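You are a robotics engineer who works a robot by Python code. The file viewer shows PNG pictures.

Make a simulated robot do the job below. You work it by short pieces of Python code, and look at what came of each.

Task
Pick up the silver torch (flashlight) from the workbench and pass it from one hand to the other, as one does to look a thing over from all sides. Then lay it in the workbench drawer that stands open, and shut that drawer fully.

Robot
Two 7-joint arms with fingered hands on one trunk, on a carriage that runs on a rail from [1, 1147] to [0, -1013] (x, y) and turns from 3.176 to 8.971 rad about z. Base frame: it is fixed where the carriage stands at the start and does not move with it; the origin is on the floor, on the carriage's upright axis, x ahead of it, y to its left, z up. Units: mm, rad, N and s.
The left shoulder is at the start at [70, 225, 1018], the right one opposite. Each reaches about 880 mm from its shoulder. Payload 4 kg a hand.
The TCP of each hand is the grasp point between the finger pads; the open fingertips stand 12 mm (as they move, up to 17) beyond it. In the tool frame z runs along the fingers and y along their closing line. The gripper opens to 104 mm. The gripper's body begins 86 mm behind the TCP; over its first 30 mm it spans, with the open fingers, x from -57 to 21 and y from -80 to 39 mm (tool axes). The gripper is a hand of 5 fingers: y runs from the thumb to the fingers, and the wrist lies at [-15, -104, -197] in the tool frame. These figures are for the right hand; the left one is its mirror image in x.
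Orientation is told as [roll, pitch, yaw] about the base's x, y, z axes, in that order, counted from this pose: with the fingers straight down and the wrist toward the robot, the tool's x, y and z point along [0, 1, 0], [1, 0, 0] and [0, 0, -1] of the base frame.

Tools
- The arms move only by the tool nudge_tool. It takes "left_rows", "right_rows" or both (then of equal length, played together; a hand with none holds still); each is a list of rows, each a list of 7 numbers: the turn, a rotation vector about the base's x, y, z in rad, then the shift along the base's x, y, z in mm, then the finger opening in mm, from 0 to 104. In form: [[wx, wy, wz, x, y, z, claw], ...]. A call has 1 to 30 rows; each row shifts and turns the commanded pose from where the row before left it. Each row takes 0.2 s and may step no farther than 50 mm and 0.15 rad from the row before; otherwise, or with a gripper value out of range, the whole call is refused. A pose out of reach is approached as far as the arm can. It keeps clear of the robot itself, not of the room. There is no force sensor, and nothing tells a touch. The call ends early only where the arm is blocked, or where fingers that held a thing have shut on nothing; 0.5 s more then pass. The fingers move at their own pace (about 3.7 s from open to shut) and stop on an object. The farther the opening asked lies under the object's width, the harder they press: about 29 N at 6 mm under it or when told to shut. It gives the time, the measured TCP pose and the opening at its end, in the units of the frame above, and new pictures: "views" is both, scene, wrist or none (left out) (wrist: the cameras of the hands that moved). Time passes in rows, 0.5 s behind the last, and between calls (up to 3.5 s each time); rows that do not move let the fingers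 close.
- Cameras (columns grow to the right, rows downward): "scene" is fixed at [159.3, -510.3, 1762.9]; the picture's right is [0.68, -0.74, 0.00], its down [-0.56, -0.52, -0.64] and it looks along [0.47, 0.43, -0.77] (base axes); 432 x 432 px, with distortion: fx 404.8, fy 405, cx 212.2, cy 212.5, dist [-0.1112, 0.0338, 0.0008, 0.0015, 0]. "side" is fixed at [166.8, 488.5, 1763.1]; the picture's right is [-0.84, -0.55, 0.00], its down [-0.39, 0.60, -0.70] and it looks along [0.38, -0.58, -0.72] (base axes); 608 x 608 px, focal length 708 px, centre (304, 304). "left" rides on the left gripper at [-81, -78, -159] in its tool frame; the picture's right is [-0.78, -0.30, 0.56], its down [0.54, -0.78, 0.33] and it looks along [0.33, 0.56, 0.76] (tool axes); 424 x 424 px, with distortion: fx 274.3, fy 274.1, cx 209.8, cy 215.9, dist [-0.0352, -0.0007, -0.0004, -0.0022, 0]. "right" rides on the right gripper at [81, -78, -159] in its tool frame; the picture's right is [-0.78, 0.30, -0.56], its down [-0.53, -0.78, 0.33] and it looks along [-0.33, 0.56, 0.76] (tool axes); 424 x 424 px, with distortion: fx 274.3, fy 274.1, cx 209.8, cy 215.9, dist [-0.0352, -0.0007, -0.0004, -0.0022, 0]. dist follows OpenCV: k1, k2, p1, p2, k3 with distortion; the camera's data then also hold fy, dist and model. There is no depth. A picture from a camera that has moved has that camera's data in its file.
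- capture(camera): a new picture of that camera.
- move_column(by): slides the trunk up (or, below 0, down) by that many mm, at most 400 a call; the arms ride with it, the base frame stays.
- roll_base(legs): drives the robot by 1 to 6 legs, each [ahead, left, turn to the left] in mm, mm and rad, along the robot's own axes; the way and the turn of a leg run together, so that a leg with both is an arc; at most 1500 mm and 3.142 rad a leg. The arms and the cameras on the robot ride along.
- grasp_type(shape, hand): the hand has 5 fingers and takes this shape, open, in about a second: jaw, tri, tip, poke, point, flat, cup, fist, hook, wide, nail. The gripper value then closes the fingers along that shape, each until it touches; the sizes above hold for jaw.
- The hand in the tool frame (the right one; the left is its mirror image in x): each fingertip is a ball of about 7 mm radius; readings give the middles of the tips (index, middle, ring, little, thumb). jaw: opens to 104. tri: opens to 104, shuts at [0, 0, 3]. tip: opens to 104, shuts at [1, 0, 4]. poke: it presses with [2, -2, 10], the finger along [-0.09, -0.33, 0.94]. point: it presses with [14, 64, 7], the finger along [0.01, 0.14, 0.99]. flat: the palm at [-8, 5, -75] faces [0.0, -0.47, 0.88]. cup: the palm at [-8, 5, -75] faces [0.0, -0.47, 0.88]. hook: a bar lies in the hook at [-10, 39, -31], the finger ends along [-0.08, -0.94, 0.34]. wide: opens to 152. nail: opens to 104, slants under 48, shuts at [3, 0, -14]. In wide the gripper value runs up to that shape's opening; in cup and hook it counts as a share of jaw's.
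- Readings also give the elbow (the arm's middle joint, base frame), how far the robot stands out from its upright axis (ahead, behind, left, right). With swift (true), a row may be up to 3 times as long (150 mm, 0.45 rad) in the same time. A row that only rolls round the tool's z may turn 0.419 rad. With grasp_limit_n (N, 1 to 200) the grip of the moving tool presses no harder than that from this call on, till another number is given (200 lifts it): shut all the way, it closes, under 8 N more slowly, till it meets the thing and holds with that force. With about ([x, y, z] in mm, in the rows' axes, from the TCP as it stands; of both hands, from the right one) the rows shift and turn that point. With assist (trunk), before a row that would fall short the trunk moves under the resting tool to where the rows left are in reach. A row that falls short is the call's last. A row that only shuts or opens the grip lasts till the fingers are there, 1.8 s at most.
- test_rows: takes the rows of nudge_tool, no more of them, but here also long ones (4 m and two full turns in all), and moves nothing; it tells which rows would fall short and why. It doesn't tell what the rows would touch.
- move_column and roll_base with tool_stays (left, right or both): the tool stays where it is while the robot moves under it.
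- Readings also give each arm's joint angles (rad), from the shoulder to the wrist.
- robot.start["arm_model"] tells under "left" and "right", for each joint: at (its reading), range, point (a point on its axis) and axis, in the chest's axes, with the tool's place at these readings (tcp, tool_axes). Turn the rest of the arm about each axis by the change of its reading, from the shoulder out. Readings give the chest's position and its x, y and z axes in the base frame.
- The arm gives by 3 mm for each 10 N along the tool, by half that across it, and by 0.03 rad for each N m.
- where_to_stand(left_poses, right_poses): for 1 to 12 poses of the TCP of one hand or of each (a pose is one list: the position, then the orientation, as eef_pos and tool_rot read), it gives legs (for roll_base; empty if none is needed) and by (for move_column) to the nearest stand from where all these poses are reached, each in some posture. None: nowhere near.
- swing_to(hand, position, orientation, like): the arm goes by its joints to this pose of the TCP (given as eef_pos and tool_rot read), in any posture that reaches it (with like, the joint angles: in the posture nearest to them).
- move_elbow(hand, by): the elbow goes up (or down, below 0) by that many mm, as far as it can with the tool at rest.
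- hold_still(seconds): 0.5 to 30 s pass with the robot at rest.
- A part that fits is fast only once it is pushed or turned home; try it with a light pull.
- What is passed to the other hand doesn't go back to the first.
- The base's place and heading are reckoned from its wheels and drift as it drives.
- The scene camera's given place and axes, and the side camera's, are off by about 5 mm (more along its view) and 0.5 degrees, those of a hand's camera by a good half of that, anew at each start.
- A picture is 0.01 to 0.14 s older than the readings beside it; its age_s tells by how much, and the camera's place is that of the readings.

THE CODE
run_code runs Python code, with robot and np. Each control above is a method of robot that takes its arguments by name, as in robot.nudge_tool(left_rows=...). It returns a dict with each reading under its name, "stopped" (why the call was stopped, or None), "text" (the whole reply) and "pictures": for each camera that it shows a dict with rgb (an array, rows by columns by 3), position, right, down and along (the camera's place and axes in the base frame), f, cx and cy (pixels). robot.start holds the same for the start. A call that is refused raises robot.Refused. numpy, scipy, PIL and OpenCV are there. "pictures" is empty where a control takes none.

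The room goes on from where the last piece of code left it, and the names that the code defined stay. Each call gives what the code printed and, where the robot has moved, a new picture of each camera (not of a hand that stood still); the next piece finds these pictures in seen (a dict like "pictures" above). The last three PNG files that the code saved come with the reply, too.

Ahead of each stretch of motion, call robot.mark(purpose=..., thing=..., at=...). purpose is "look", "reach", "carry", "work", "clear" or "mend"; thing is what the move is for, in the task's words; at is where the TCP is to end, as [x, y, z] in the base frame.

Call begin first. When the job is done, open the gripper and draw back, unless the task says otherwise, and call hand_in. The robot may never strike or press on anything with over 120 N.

Request:
begin()

```text
The code runs in /workdir/runs/start0.
time_s: 0.0
left_eef_pos: [604.1, 193.0, 1176.5]
left_tool_rot: [0.001, 0.0, -0.001]
left_grip_width: 103.5
left_shape: jaw
left_fingertips: [[-6.0, 57.5, 3.0], [11.5, 59.3, 4.0], [27.5, 59.2, -0.1], [43.3, 56.8, -18.8], [0.1, -58.8, 1.9]]
left_joint angles: [1.848, 0.419, -0.785, 1.253, 1.005, -2.011, 0.567]
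left_elbow: [368.4, 351.7, 1119.1]
right_eef_pos: [496.6, -298.5, 1170.8]
right_tool_rot: [0.0, 0.0, 0.0]
right_grip_width: 103.8
right_shape: jaw
right_fingertips: [[5.6, 58.9, 2.9], [-10.6, 59.4, 4.1], [-27.1, 59.1, -0.8], [-43.8, 56.9, -19.3], [0.0, -58.2, 2.0]]
right_joint angles: [1.958, 0.876, -0.934, 1.621, -1.728, 2.009, -2.485]
right_elbow: [277.4, -478.2, 1115.3]
trunk travel left (down, up): [-513.0, 427.0]
robot x, y, heading: [2.3, -3.9, 0.001]
stands out: [680.0, 228.0, 1367.0, 1233.0]
chest position: [0.0, -0.8, 1018.1]
chest axes: [[1.0, 0.0, 0.0], [0.0, 1.0, 0.0], [0.0, 0.0, 1.0]]
at 0 s; pictures: scene, right, left, side
```

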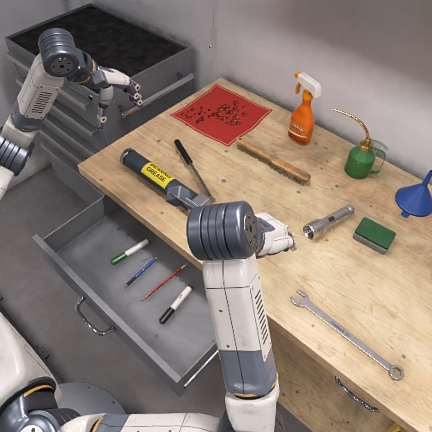

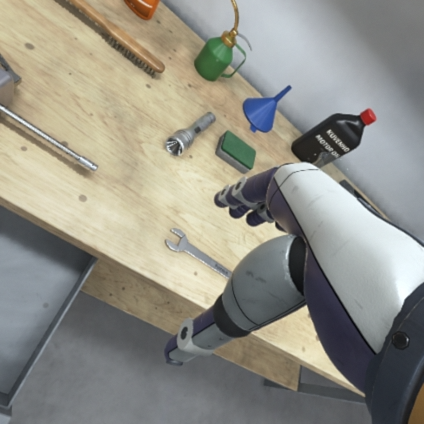

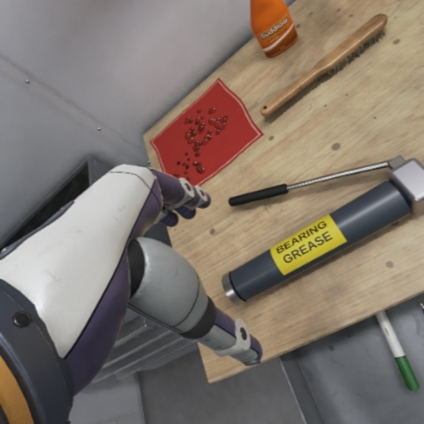

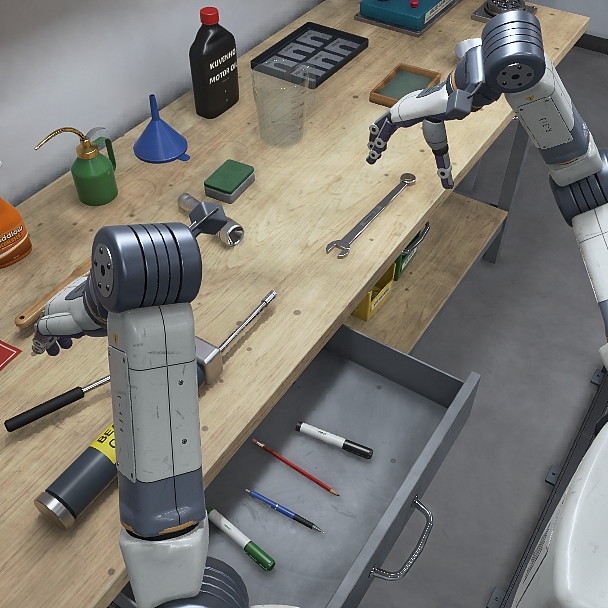

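```python
import numpy as np, cv2
from PIL import Image
S=robot.start
print(S.keys())
for k,v in S['pictures'].items():
    print(k,{a:b for a,b in v.items() if a!='rgb'})
import pprint
pprint.pprint(S['arm_model'])
print([m for m in dir(robot) if not m.startswith('_')])
def up(p,name,box=None,s=3):
    im=Image.fromarray(np.asarray(p['rgb']).astype(np.uint8))
    if box: im=im.crop(box)
    im=im.resize((im.width*s,im.height*s),Image.BICUBIC); im.save(name)
up(S['pictures']['scene'],'a.png');up(S['pictures']['side'],'b.png',s=2);up(S['pictures']['right'],'c.png')
```

```text
dict_keys(['stopped', 'text', 'time_s', 'left_eef_pos', 'left_tool_rot', 'left_grip_width', 'left_shape', 'left_fingertips', 'left_joint angles', 'left_elbow', 'right_eef_pos', 'right_tool_rot', 'right_grip_width', 'right_shape', 'right_fingertips', 'right_joint angles', 'right_elbow', 'trunk travel left (down, up)', 'robot x, y, heading', 'stands out', 'chest position', 'chest axes', 'pictures', 'arm_model'])
scene {'position': array([ 159.3, -510.3, 1762.9]), 'right': array([ 0.675 , -0.7378,  0.    ]), 'down': array([-0.5648, -0.5167, -0.6434]), 'along': array([ 0.4747,  0.4343, -0.7655]), 'f': 404.8, 'cx': 212.2, 'cy': 212.5, 'fy': 405.0, 'dist': array([-0.1112,  0.0338,  0.0008,  0.0015,  0.    ]), 'model': 'radial', 'age_s': 0.051}
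right {'position': array([ 418.9, -217.6, 1329.8]), 'right': array([ 0.2954, -0.7772,  0.5557]), 'down': array([-0.7767, -0.534 , -0.3341]), 'along': array([ 0.5564, -0.3329, -0.7614]), 'f': 274.3, 'cx': 209.8, 'cy': 215.9, 'fy': 274.1, 'dist': array([-0.0352, -0.0007, -0.0004, -0.0022,  0.    ]), 'model': 'radial', 'age_s': 0.031}
left {'position': array([ 524.4,  111.3, 1335.5]), 'right': array([-0.2977, -0.7768, -0.555 ]), 'down': array([-0.7765,  0.5352, -0.3326]), 'along': array([ 0.5554,  0.3318, -0.7625]), 'f': 274.3, 'cx': 209.8, 'cy': 215.9, 'fy': 274.1, 'dist': array([-0.0352, -0.0007, -0.0004, -0.0022,  0.    ]), 'model': 'radial', 'age_s': 0.04}
side {'position': array([ 166.8,  488.5, 1763.1]), 'right': array([-0.8362, -0.5484,  0.    ]), 'down': array([-0.3935,  0.6001, -0.6965]), 'along': array([ 0.3819, -0.5824, -0.7176]), 'f': 707.5, 'cx': 304.0, 'cy': 304.0, 'age_s': 0.09}
{'left': {'at': [1.84883,
                 0.41958,
                 -0.78592,
                 1.25262,
                 1.00548,
                 -2.0101,
                 0.56758],
          'axis': [[0.0, -1.0, 0.0],
                   [-0.2744, 0.0, 0.9616],
                   [-0.8782, -0.4073, -0.2506],
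                   [0.471, -0.6454, -0.6014],
                   [-0.3538, 0.4863, -0.799],
                   [-0.43, -0.8431, -0.3228],
                   [-0.6013, 0.0008, 0.799]],
          'point': [[70.0, 155.0, 0.0],
                    [70.0, 225.0, 0.0],
                    [159.6, 266.5, 25.6],
                    [370.2, 350.6, 100.4],
                    [422.6, 312.5, 182.2],
                    [499.6, 206.7, 356.1],
                    [532.7, 206.7, 312.1]],
          'range': [[-1.15192, 2.96706],
                    [-0.40143, 2.56563],
                    [-2.56563, 2.56563],
                    [0.03491, 2.51327],
                    [-2.86234, 2.86234],
                    [-2.00713, 2.00713],
                    [-3.00197, 3.00197]],
          'slides': [False, False, False, False, False, False, False],
          'tcp': [603.9, 191.6, 158.8],
          'tool_axes': [[0.0006, 1.0, -0.0005],
                        [1.0, -0.0006, -0.0006],
                        [-0.0006, -0.0005, -1.0]]},
 'right': {'at': [1.95878,
                  0.87633,
                  -0.93427,
                  1.62089,
                  -1.7284,
                  2.00957,
                  -2.48517],
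           'axis': [[0.0, -1.0, 0.0],
                    [0.3783, 0.0, -0.9257],
                    [0.5925, -0.7683, 0.2421],
                    [-0.727, -0.3805, 0.5716],
                    [0.317, 0.5525, 0.7709],
                    [-0.4875, 0.7921, -0.3672],
                    [0.6018, 0.0001, -0.7986]],
           'point': [[70.0, -155.0, 0.0],
                     [70.0, -225.0, 0.0],
                     [130.4, -303.4, 24.7],
                     [278.4, -476.0, 98.0],
                     [323.0, -434.2, 182.6],
                     [392.0, -314.0, 350.3],
                     [425.1, -314.0, 306.4]],
           'range': [[-1.15192, 2.96706],
                     [-0.40143, 2.56563],
                     [-2.56563, 2.56563],
                     [0.03491, 2.51327],
                     [-2.86234, 2.86234],
                     [-2.00713, 2.00713],
                     [-3.00197, 3.00197]],
           'slides': [False, False, False, False, False, False, False],
           'tcp': [496.4, -299.0, 153.1],
           'tool_axes': [[-0.0001, 1.0, 0.0],
                         [1.0, 0.0001, 0.0],
                         [0.0, 0.0, -1.0]]}}
['Refused', 'start']
at 0 s; pictures: a.png, b.png, c.png
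```

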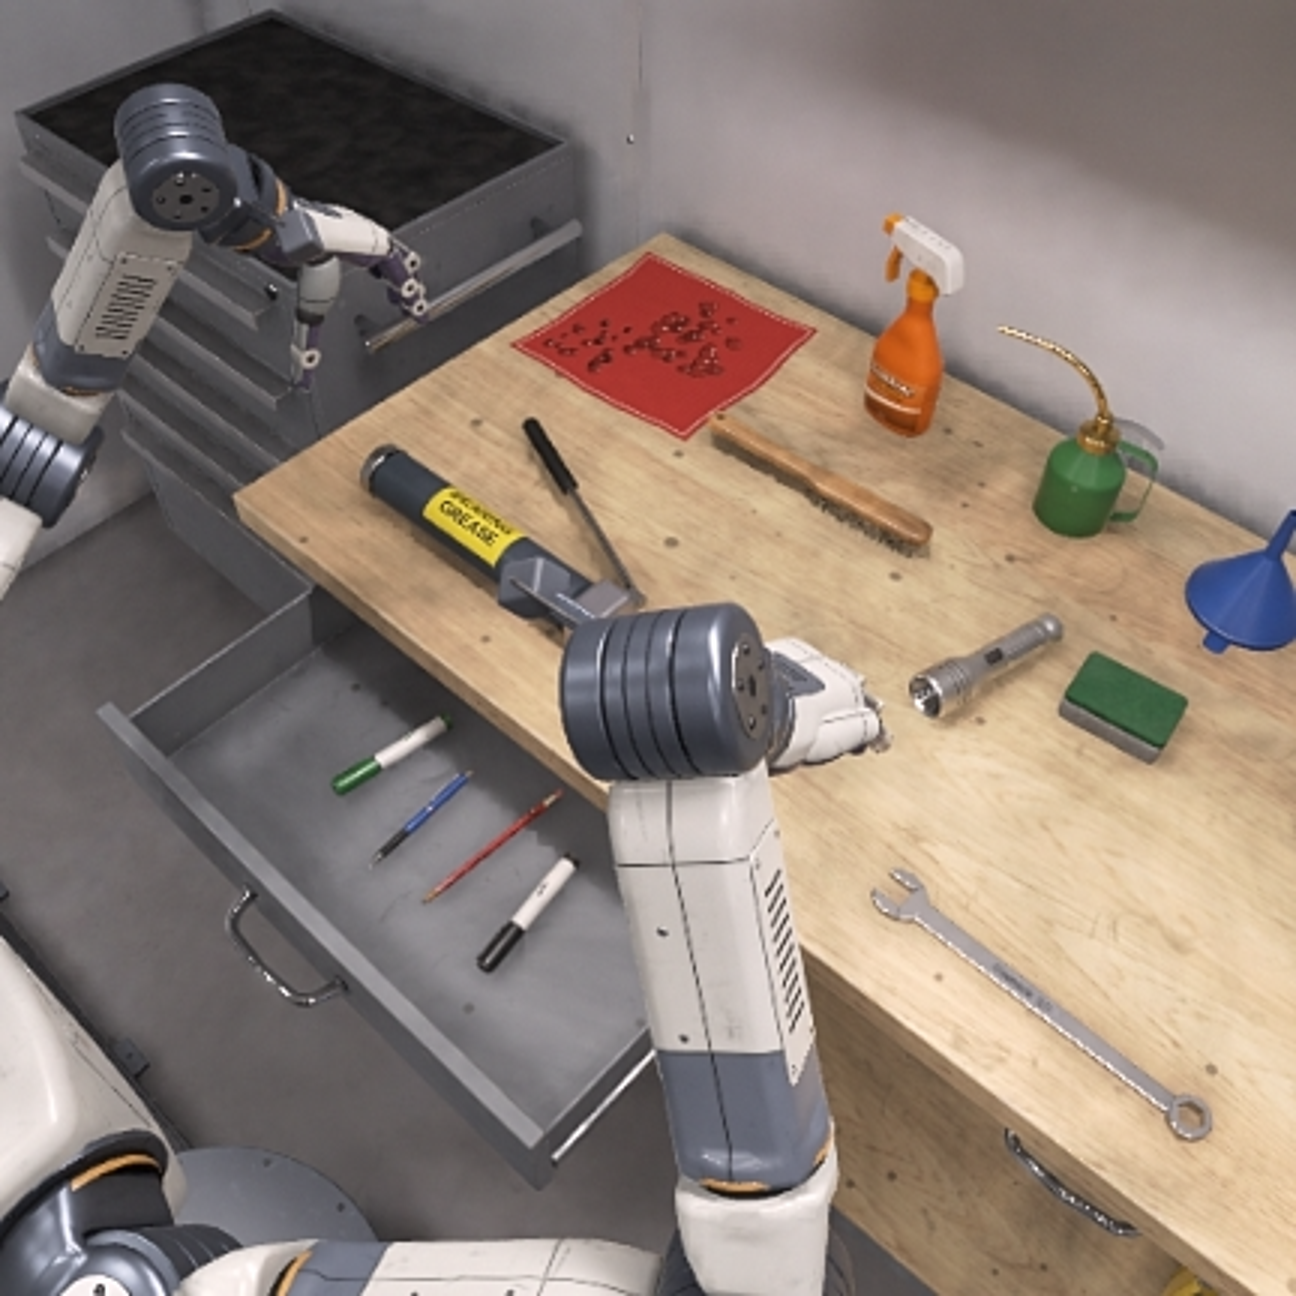

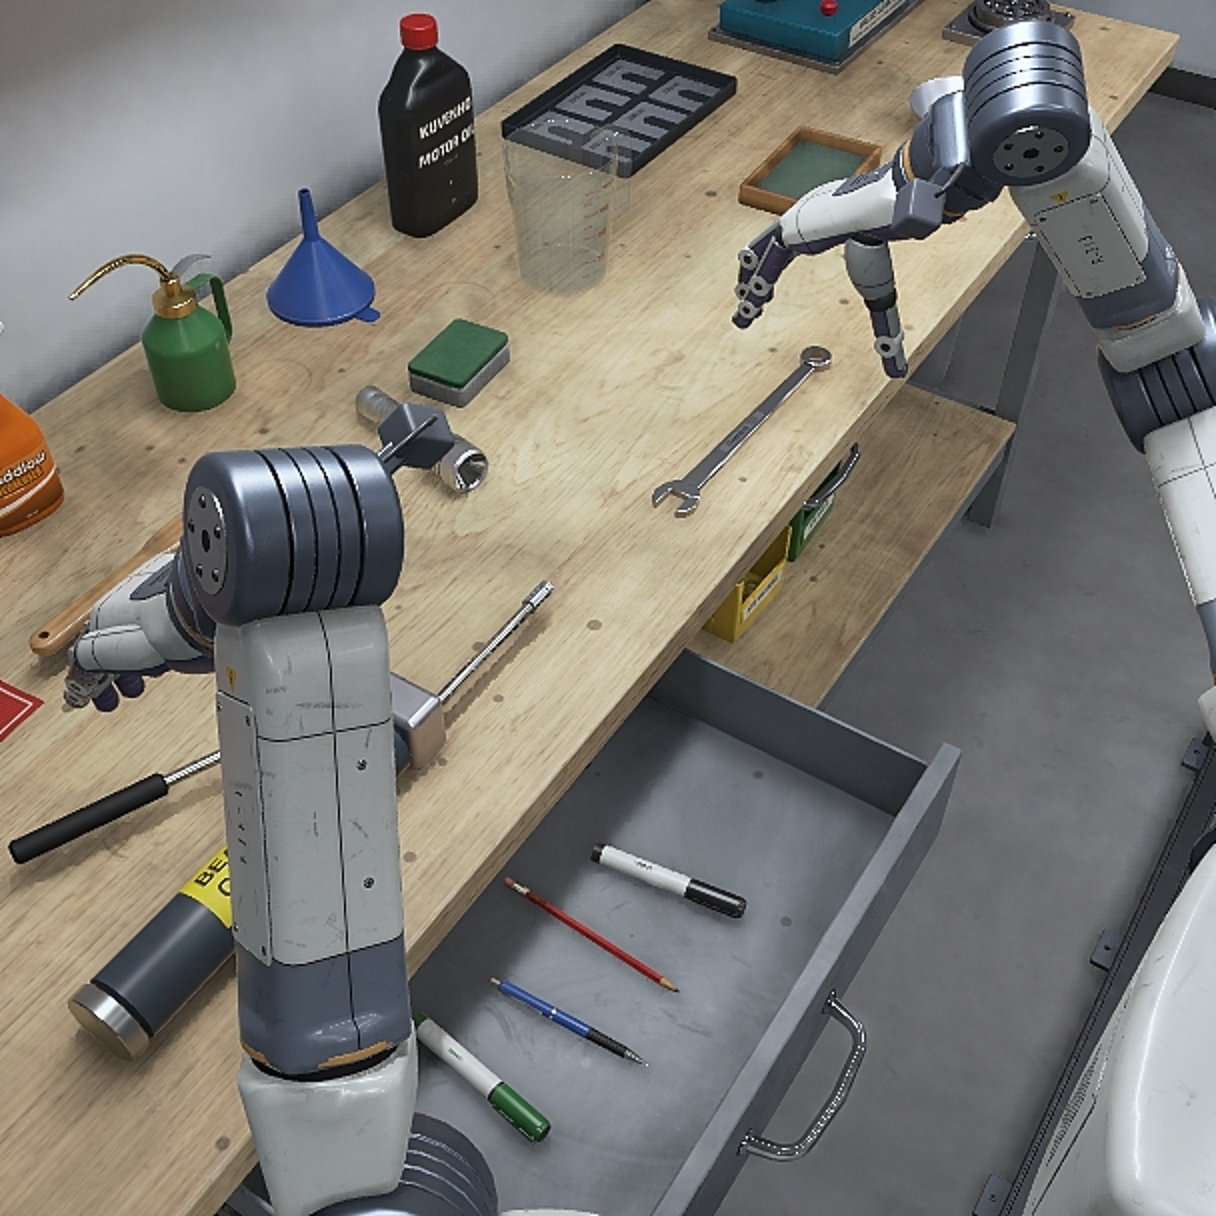

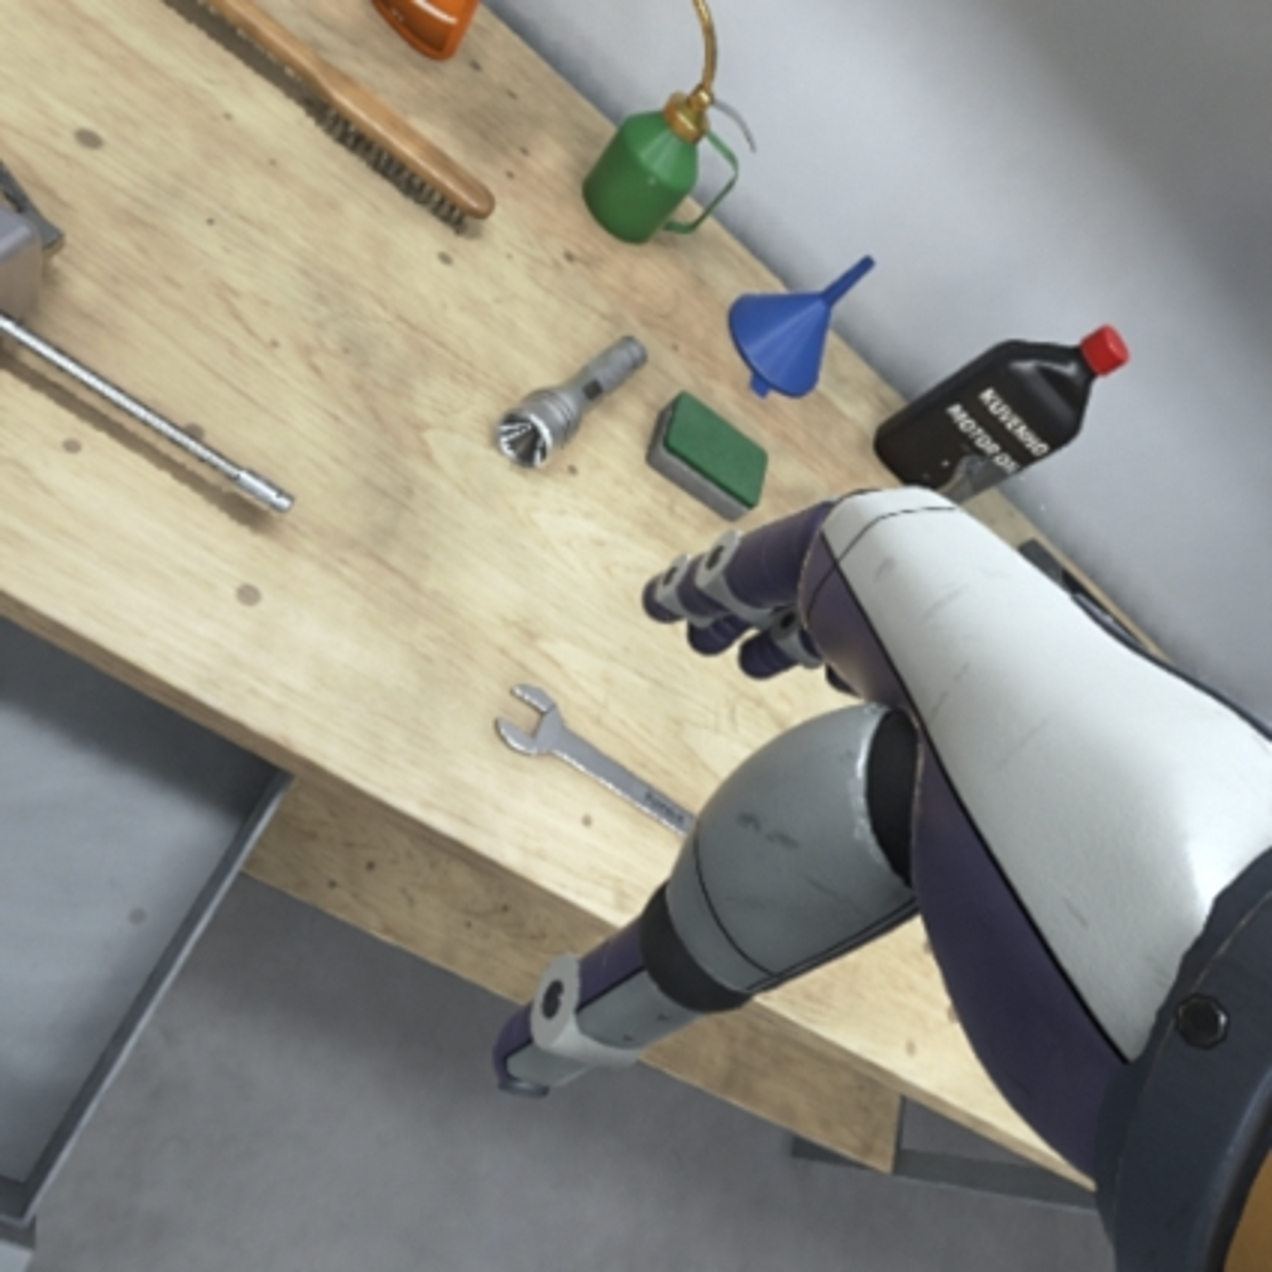

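```python
def KD(p):
    K=np.array([[p['f'],0,p['cx']],[0,p.get('fy',p['f']),p['cy']],[0,0,1.]])
    D=np.array(p.get('dist',np.zeros(5)),float)
    return K,D
def Rc(p): return np.array([p['right'],p['down'],p['along']],float)
def ray(p,u,v):
    K,D=KD(p)
    n=cv2.undistortPoints(np.array([[[u,v]]],float),K,D)[0,0]
    d=Rc(p).T@np.array([n[0],n[1],1]); return np.array(p['position'],float),d/np.linalg.norm(d)
def proj(p,X):
    K,D=KD(p); X=np.atleast_2d(np.array(X,float))
    c=(X-p['position'])@Rc(p).T
    return cv2.projectPoints(c.reshape(-1,1,3),np.zeros(3),np.zeros(3),K,D)[0].reshape(-1,2)
def tri(*obs):
    A=np.zeros((3,3));b=np.zeros(3);rs=[]
    for p,u,v in obs:
        o,d=ray(p,u,v);M=np.eye(3)-np.outer(d,d);A+=M;b+=M@o;rs.append((o,M))
    X=np.linalg.solve(A,b)
    return X.round(1),[round(float(np.linalg.norm(M@(X-o))),1) for o,M in rs]
def onz(p,u,v,z):
    o,d=ray(p,u,v);return (o+d*(z-o[2])/d[2]).round(1)
P0=S['pictures'];sc,sd,rt,lf=P0['scene'],P0['side'],P0['right'],P0['left']
def a(p,u,v,s): return (p,(u+.5)/s-.5,(v+.5)/s-.5)
pts={
'knot1':[a(sd,594,625,2),a(rt,248,595,3)],
'knot2':[a(sd,742,480,2),a(rt,587,820,3),a(sc,938,977,3)],
'knot3':[a(sc,671,542,3),a(rt,89,138,3)],
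'knot4':[a(sc,895,576,3),a(rt,445,258,3)],
'knot5':[a(sc,979,721,3),a(rt,572,470,3)],
'knot6':[a(sc,485,638,3),a(sd,409,857,2)],
'knot7':[a(sc,302,540,3),a(sd,222,1142,2)],
'lens':[a(sc,925,697,3),a(rt,522,441,3),a(sd,469,471,2)],
'tail':[a(sc,1052,628,3),a(rt,633,351,3),a(sd,370,401,2)],
'ring':[a(sc,1189,1116,3),a(sd,815,358,2)],
'dr_spot':[a(sc,469,1008,3),a(sd,786,921,2)],
'dr_spot2':[a(rt,137,916,3),a(sd,758,775,2)],
'penciltip':[a(sc,424,902,3),a(sd,678,991,2)],
'bluetip':[a(sc,371,866,3),a(sd,647,1064,2)],
'front_R_top_out':[a(sc,531,1152,3),a(sd,961,749,2)],
'front_R_top_in':[a(sc,545,1140,3),a(sd,945,743,2)],
'handleL':[a(sc,249,893,3),a(sd,746,1142,2)],
'handleR':[a(sc,340,987,3),a(sd,831,1003,2)],
'blackcap':[a(sc,484,965,3),a(sd,742,908,2)],
'greencap':[a(sc,337,787,3),a(sd,542,1133,2)],
}
for k,v in pts.items(): print(k,*tri(*v))
up(sc,'a.png',(290,190,370,250),12);up(rt,'b.png',(155,100,230,165),12);up(sd,'c.png',(170,180,255,255),10)
```

```text
knot1 [ 623.8 -189.4  899. ] [2.2, 2.2]
knot2 [ 606.6 -416.6  901.7] [5.5, 1.6, 6.2]
knot3 [760.8  -2.9 962. ] [2.5, 2.5]
knot4 [ 902.1 -161.8  922.4] [0.5, 0.5]
knot5 [ 819.6 -310.3  913.4] [1.6, 1.6]
knot6 [601.   81.7 906.1] [4.6, 4.6]
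knot7 [563.2 309.3 909.6] [5.3, 5.3]
lens [ 806.1 -265.8  924.9] [6.2, 3.6, 7.2]
tail [ 960.  -305.9  916.8] [5.4, 3.4, 4.1]
ring [ 633.7 -613.1  908.5] [6.1, 6.1]
dr_spot [ 381.2 -112.3  752.5] [5.9, 5.9]
dr_spot2 [ 478.7 -234.9  748.5] [1.9, 1.9]
penciltip [421.7  -7.5 756.9] [5.4, 5.4]
bluetip [410.9  57.3 757.4] [4.1, 4.1]
front_R_top_out [ 314.4 -268.9  858.3] [7.0, 7.0]
front_R_top_in [ 328.1 -269.5  855.9] [7.1, 7.1]
handleL [308.8  89.  805.9] [6.6, 6.6]
handleR [308.6 -38.8 803.2] [6.3, 6.3]
blackcap [415.  -96.7 763.5] [5.5, 5.5]
greencap [443.8 146.8 764. ] [4.8, 4.8]
at 0 s; pictures: a.png, b.png, c.png
```

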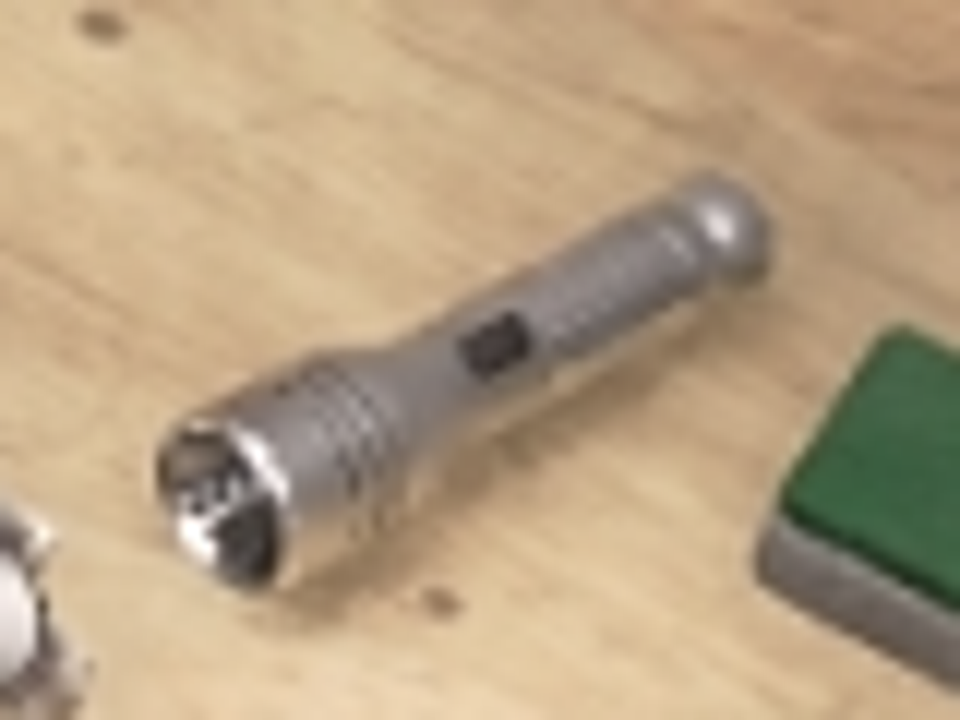

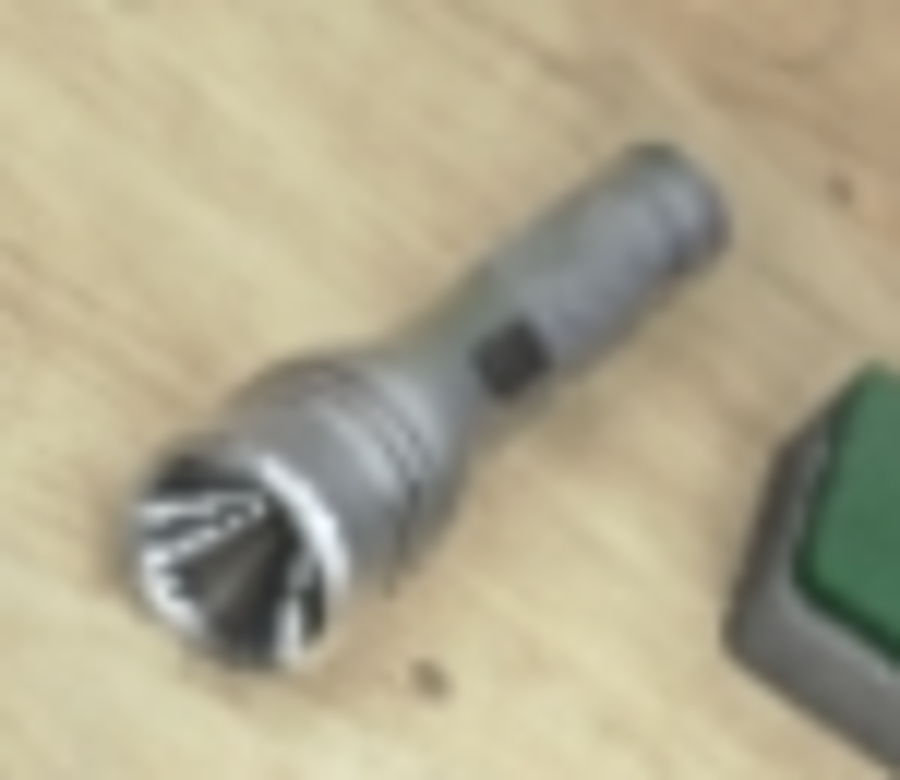

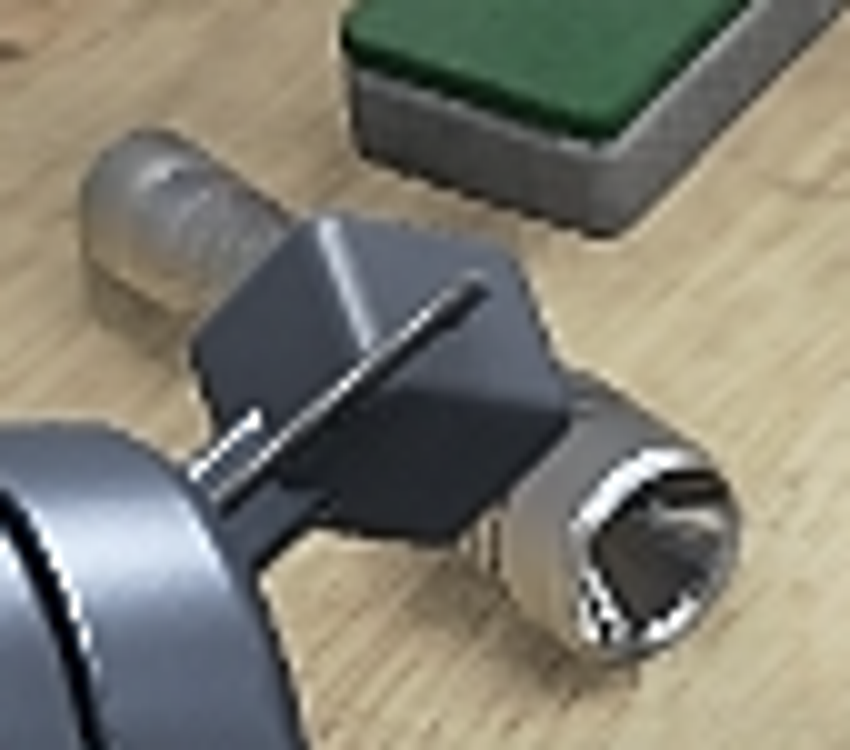

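```python
def ortho(p,z,xr=(500,1200),yr=(-800,450),s=1.0):
    xs=np.arange(xr[1],xr[0],-1/s);ys=np.arange(yr[1],yr[0],-1/s)
    Xg,Yg=np.meshgrid(xs,ys,indexing='ij')
    P=np.stack([Xg.ravel(),Yg.ravel(),np.full(Xg.size,z)],1)
    c=(P-p['position'])@Rc(p).T
    K,D=KD(p);x=c[:,0]/c[:,2];y=c[:,1]/c[:,2];r2=x*x+y*y
    k=1+D[0]*r2+D[1]*r2*r2
    xd=x*k+2*D[2]*x*y+D[3]*(r2+2*x*x);yd=y*k+D[2]*(r2+2*y*y)+2*D[3]*x*y
    u=K[0,0]*xd+K[0,2];v=K[1,1]*yd+K[1,2]
    u[(r2>1.6)|(c[:,2]<0)]=-10
    return cv2.remap(np.asarray(p['rgb']).astype(np.uint8),u.reshape(Xg.shape).astype(np.float32),v.reshape(Xg.shape).astype(np.float32),cv2.INTER_CUBIC)
O={k:ortho(p,902) for k,p in P0.items()}
Image.fromarray(np.vstack([O['scene'],O['side']])).save('a.png')
Image.fromarray(np.vstack([O['right'],O['left']])).save('b.png')
```

```text
at 0 s; pictures: a.png, b.png
```

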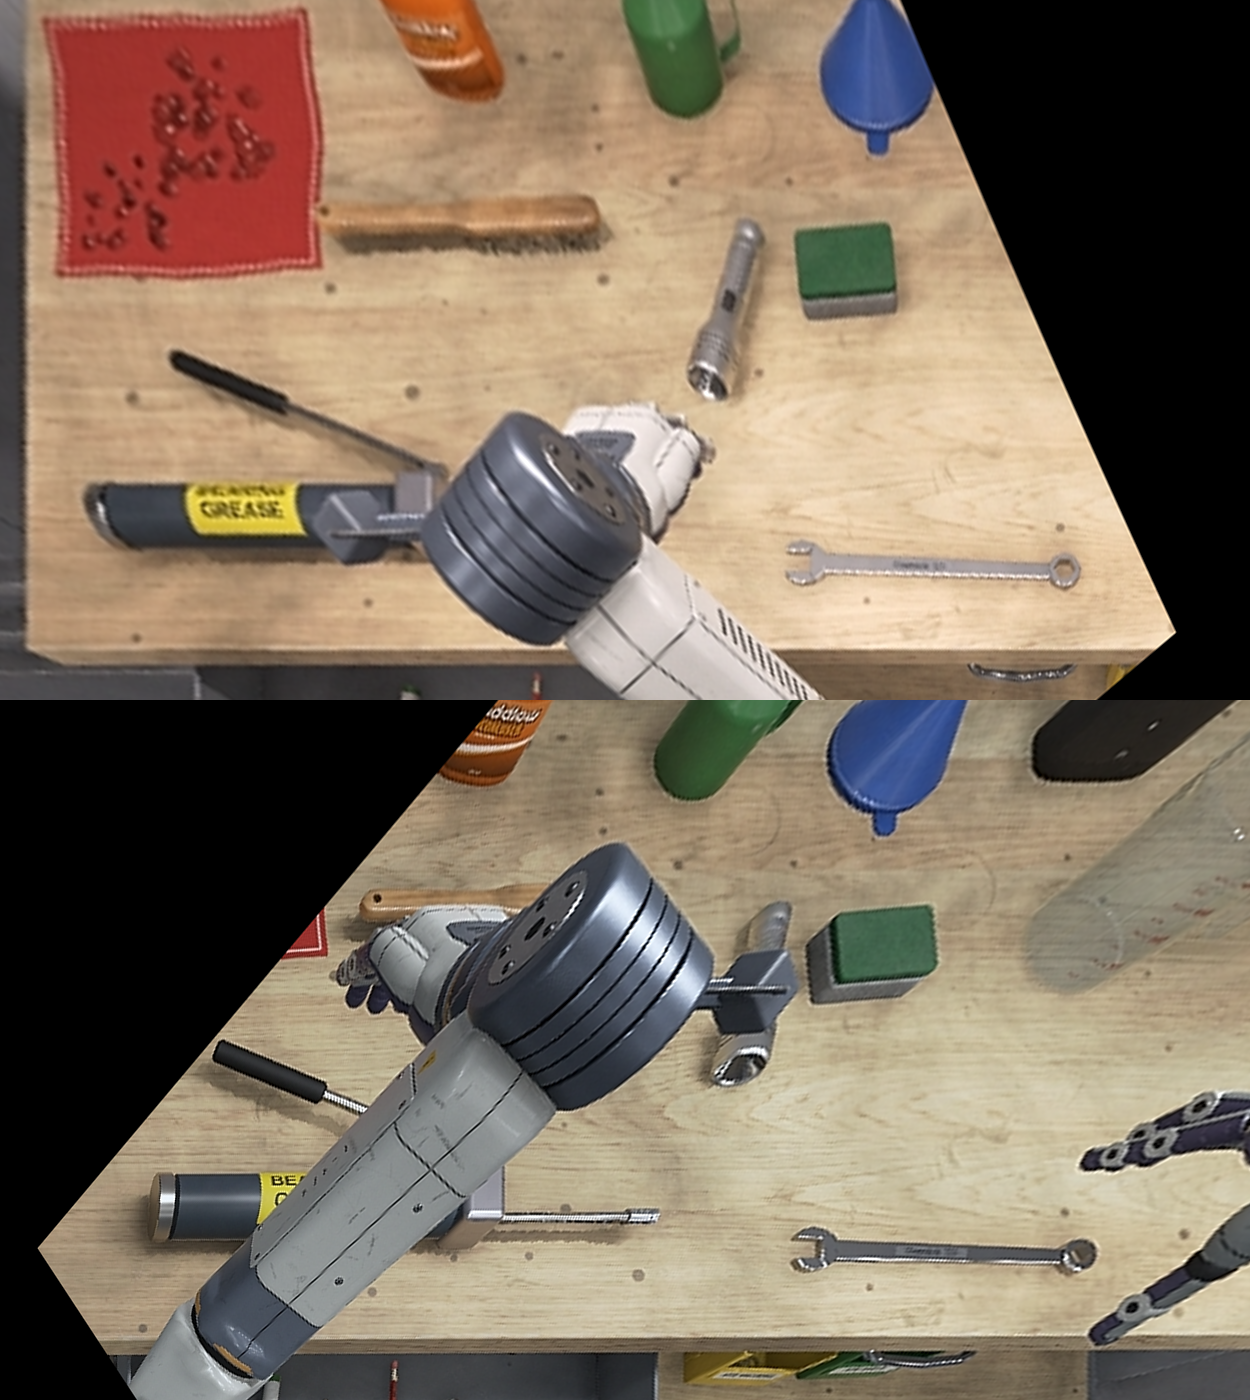

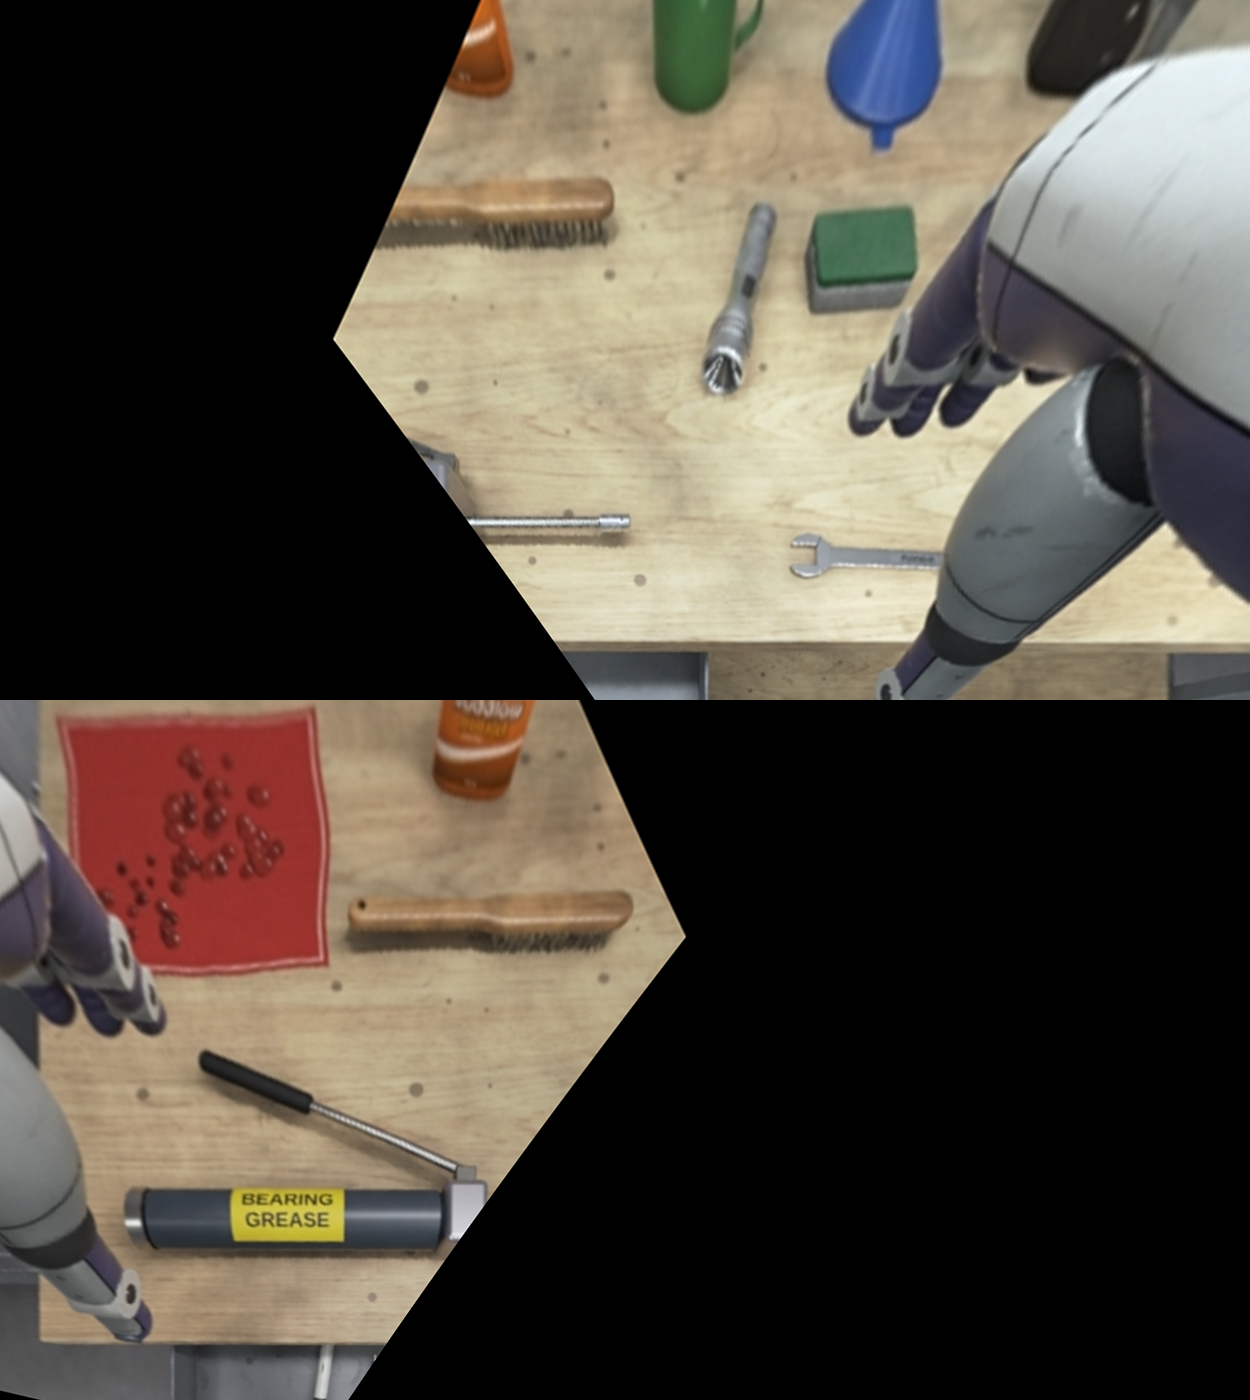

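```python
from scipy.optimize import least_squares
from scipy.spatial.transform import Rotation as Rot
from scipy.ndimage import gaussian_filter
kn=[
dict(scene=(412,392),right=(421,386),left=(416,389)),
dict(scene=(603,280),right=(609,274),left=(603,278)),
dict(scene=(330,288),left=(336,286)),
dict(scene=(132,398),left=(143,394)),
dict(scene=(368,603),side=(372,592),left=(372,597)),
dict(scene=(136,638),side=(142,628)),
dict(scene=(866,601),side=(870,588),right=(868,593)),
dict(scene=(1059,527),side=(1068,513)),
dict(scene=(674,182),side=(678,164),right=(680,177)),
dict(scene=(599,147),side=(602,131),right=(606,144),left=(600,147)),
dict(scene=(595,108),side=(600,92),right=(603,104),left=(597,107)),
dict(scene=(758,373),right=(762,367)),
dict(side=(638,575),right=(640,580)),
dict(side=(529,556),right=(532,561)),
dict(side=(793,162),right=(794,177)),
dict(scene=(522,59),right=(530,56),left=(525,59)),
dict(side=(1178,618),right=(1172,621)),
]
def refine(img,c,r):
    g=img.astype(float).mean(2);g=gaussian_filter(g,2.2)-gaussian_filter(g,8)
    w=g[r-4:r+5,c-4:c+5];i,j=np.unravel_index(w.argmin(),w.shape);r+=i-4;c+=j-4
    dy=.5*(g[r-1,c]-g[r+1,c])/(g[r-1,c]-2*g[r,c]+g[r+1,c]);dx=.5*(g[r,c-1]-g[r,c+1])/(g[r,c-1]-2*g[r,c]+g[r,c+1])
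    return c+dx,r+dy
obs=[]
for i,k in enumerate(kn):
    for cam,(c,r) in k.items():
        c2,r2=refine(O[cam],c,r)
        obs.append((i,cam,proj(P0[cam],[1200-r2,450-c2,902])[0]))
cams=['scene','side','right','left']
def adj(p,x):
    q=dict(p);R=Rc(p);q['position']=np.array(p['position'])+R.T@x[:3]
    R2=Rot.from_rotvec(x[3:6]).as_matrix()@R;q['right'],q['down'],q['along']=R2;return q
R0=np.array([[0,1,0],[1,0,0],[0,0,-1.]]).T
def Rtool(rpy): return Rot.from_euler('xyz',rpy).as_matrix()@R0
def rpy_of(R): return Rot.from_matrix(R@R0.T).as_euler('xyz')
def tips(r,h): return np.array(r[h+'_eef_pos'])+np.array(r[h+'_fingertips'])@Rtool(r[h+'_tool_rot']).T
free=[[('scene',)+a(sc,424,902,3)[1:],('side',)+a(sd,678,991,2)[1:]],
[('scene',)+a(sc,469,1008,3)[1:],('side',)+a(sd,786,921,2)[1:]],
[('right',)+a(sc,137,916,3)[1:],('side',)+a(sd,758,775,2)[1:]]]
def res(x):
    C={c:adj(P0[c],x[6*i:6*i+6]) for i,c in enumerate(cams)}
    h=x[24];XY=x[25:25+2*len(kn)].reshape(-1,2);F=x[25+2*len(kn):].reshape(-1,3)
    r=[]
    for i,c,uv in obs: r+=list((proj(C[c],[*XY[i],h])[0]-uv)/0.3)
    for f,X in zip(free,F):
        for c,u,v in f: r+=list((proj(C[c],X)[0]-[u,v])/0.5)
    for i,c in enumerate(cams):
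        k=1 if i<2 else .55
        r+=list(x[6*i:6*i+3]/(np.array([3.5,3.5,6])*k));r+=list(x[6*i+3:6*i+6]/(0.006*k))
    return np.array(r)
x0=np.r_[np.zeros(24),902,np.array([[1200-list(k.values())[0][1],450-list(k.values())[0][0]] for k in kn]).ravel(),421,-7,757,381,-112,752,478,-235,749]
so=least_squares(res,x0,loss='soft_l1',x_scale='jac');x=so.x
cov=np.linalg.inv(so.jac.T@so.jac)
print(so.cost,x[24],np.sqrt(cov[24,24]));print(x[:24].reshape(4,6).round(4));print(x[-9:].round(1))
CAL={c:x[6*i:6*i+6].copy() for i,c in enumerate(cams)}
C0={c:adj(P0[c],CAL[c]) for c in cams}
name={id(P0[c]):c for c in cams}
for k,v in pts.items(): print(k,*tri(*[(C0[name[id(p)]],u,w) for p,u,w in v]))
def draw(p,Xs,nm,box=None,s=3,rad=None,col=(255,0,0)):
    im=Image.fromarray(np.asarray(p['rgb']).astype(np.uint8))
    if box is None: box=(0,0,im.width,im.height)
    im=im.crop(box);im=np.array(im.resize((im.width*s,im.height*s),Image.BICUBIC))
    for X in Xs:
        u,v=proj(p,X)[0];d=(np.array(X)-p['position'])@p['along']
        if d<=0: continue
        rr=2 if rad is None else int(rad*p['f']/d*s)
        cv2.circle(im,(int((u-box[0]+.5)*s),int((v-box[1]+.5)*s)),rr,col,1)
    Image.fromarray(im).save(nm)
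T=np.vstack([tips(S,'left'),tips(S,'right')])
draw(C0['scene'],T,'a.png',(80,60,170,150),10,7);draw(C0['side'],T,'b.png',(350,90,480,210),8,7);draw(C0['right'],T[5:],'c.png',None,2,7)
```

```text
5.339311165084881 893.8774371700696 3.6534512872955216
[[-1.8560e-01 -1.1480e+00  2.6418e+00  3.4000e-03 -9.3000e-03  2.7000e-03]
 [-1.2328e+00  1.6692e+00 -4.8800e-02  3.0000e-03 -4.6000e-03 -3.0000e-04]
 [-2.3250e-01  1.8704e+00 -1.0872e+00  1.0000e-04 -8.0000e-04  1.3000e-03]
 [-3.2690e-01 -1.3705e+00 -1.9550e-01  1.4000e-03  0.0000e+00  2.4000e-03]]
[ 424.8  -12.   743.1  383.6 -117.3  739.7  475.7 -236.8  740. ]
knot1 [ 621.5 -190.1  894. ] [0.1, 0.1]
knot2 [ 609.2 -423.1  892.6] [0.3, 0.5, 0.2]
knot3 [814.5  29.8 898.6] [0.2, 0.2]
knot4 [ 932.3 -159.1  894.3] [0.2, 0.2]
knot5 [ 837.6 -315.   894.5] [0.4, 0.4]
knot6 [606.2  77.5 894.2] [0.2, 0.2]
knot7 [569.8 307.5 894.7] [0.8, 0.8]
lens [ 810.6 -270.6  916.8] [0.7, 0.5, 1.1]
tail [ 965.3 -311.3  909.3] [0.9, 3.2, 3.0]
ring [ 636.1 -621.5  900.3] [0.1, 0.1]
dr_spot [ 383.7 -117.3  739.6] [0.2, 0.2]
dr_spot2 [ 475.7 -236.9  740. ] [0.1, 0.1]
penciltip [425.  -12.  743.2] [0.5, 0.5]
bluetip [414.4  53.4 743.1] [1.8, 1.8]
front_R_top_out [ 315.5 -274.1  848.3] [1.2, 1.2]
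front_R_top_in [ 329.3 -274.8  845.8] [1.3, 1.3]
handleL [311.4  85.9 792.3] [0.8, 0.8]
handleR [310.6 -42.9 790.7] [0.4, 0.4]
blackcap [ 417.8 -101.8  750.7] [0.5, 0.5]
greencap [448.2 143.5 748.8] [0.9, 0.9]
at 0 s; pictures: a.png, b.png, c.png
```

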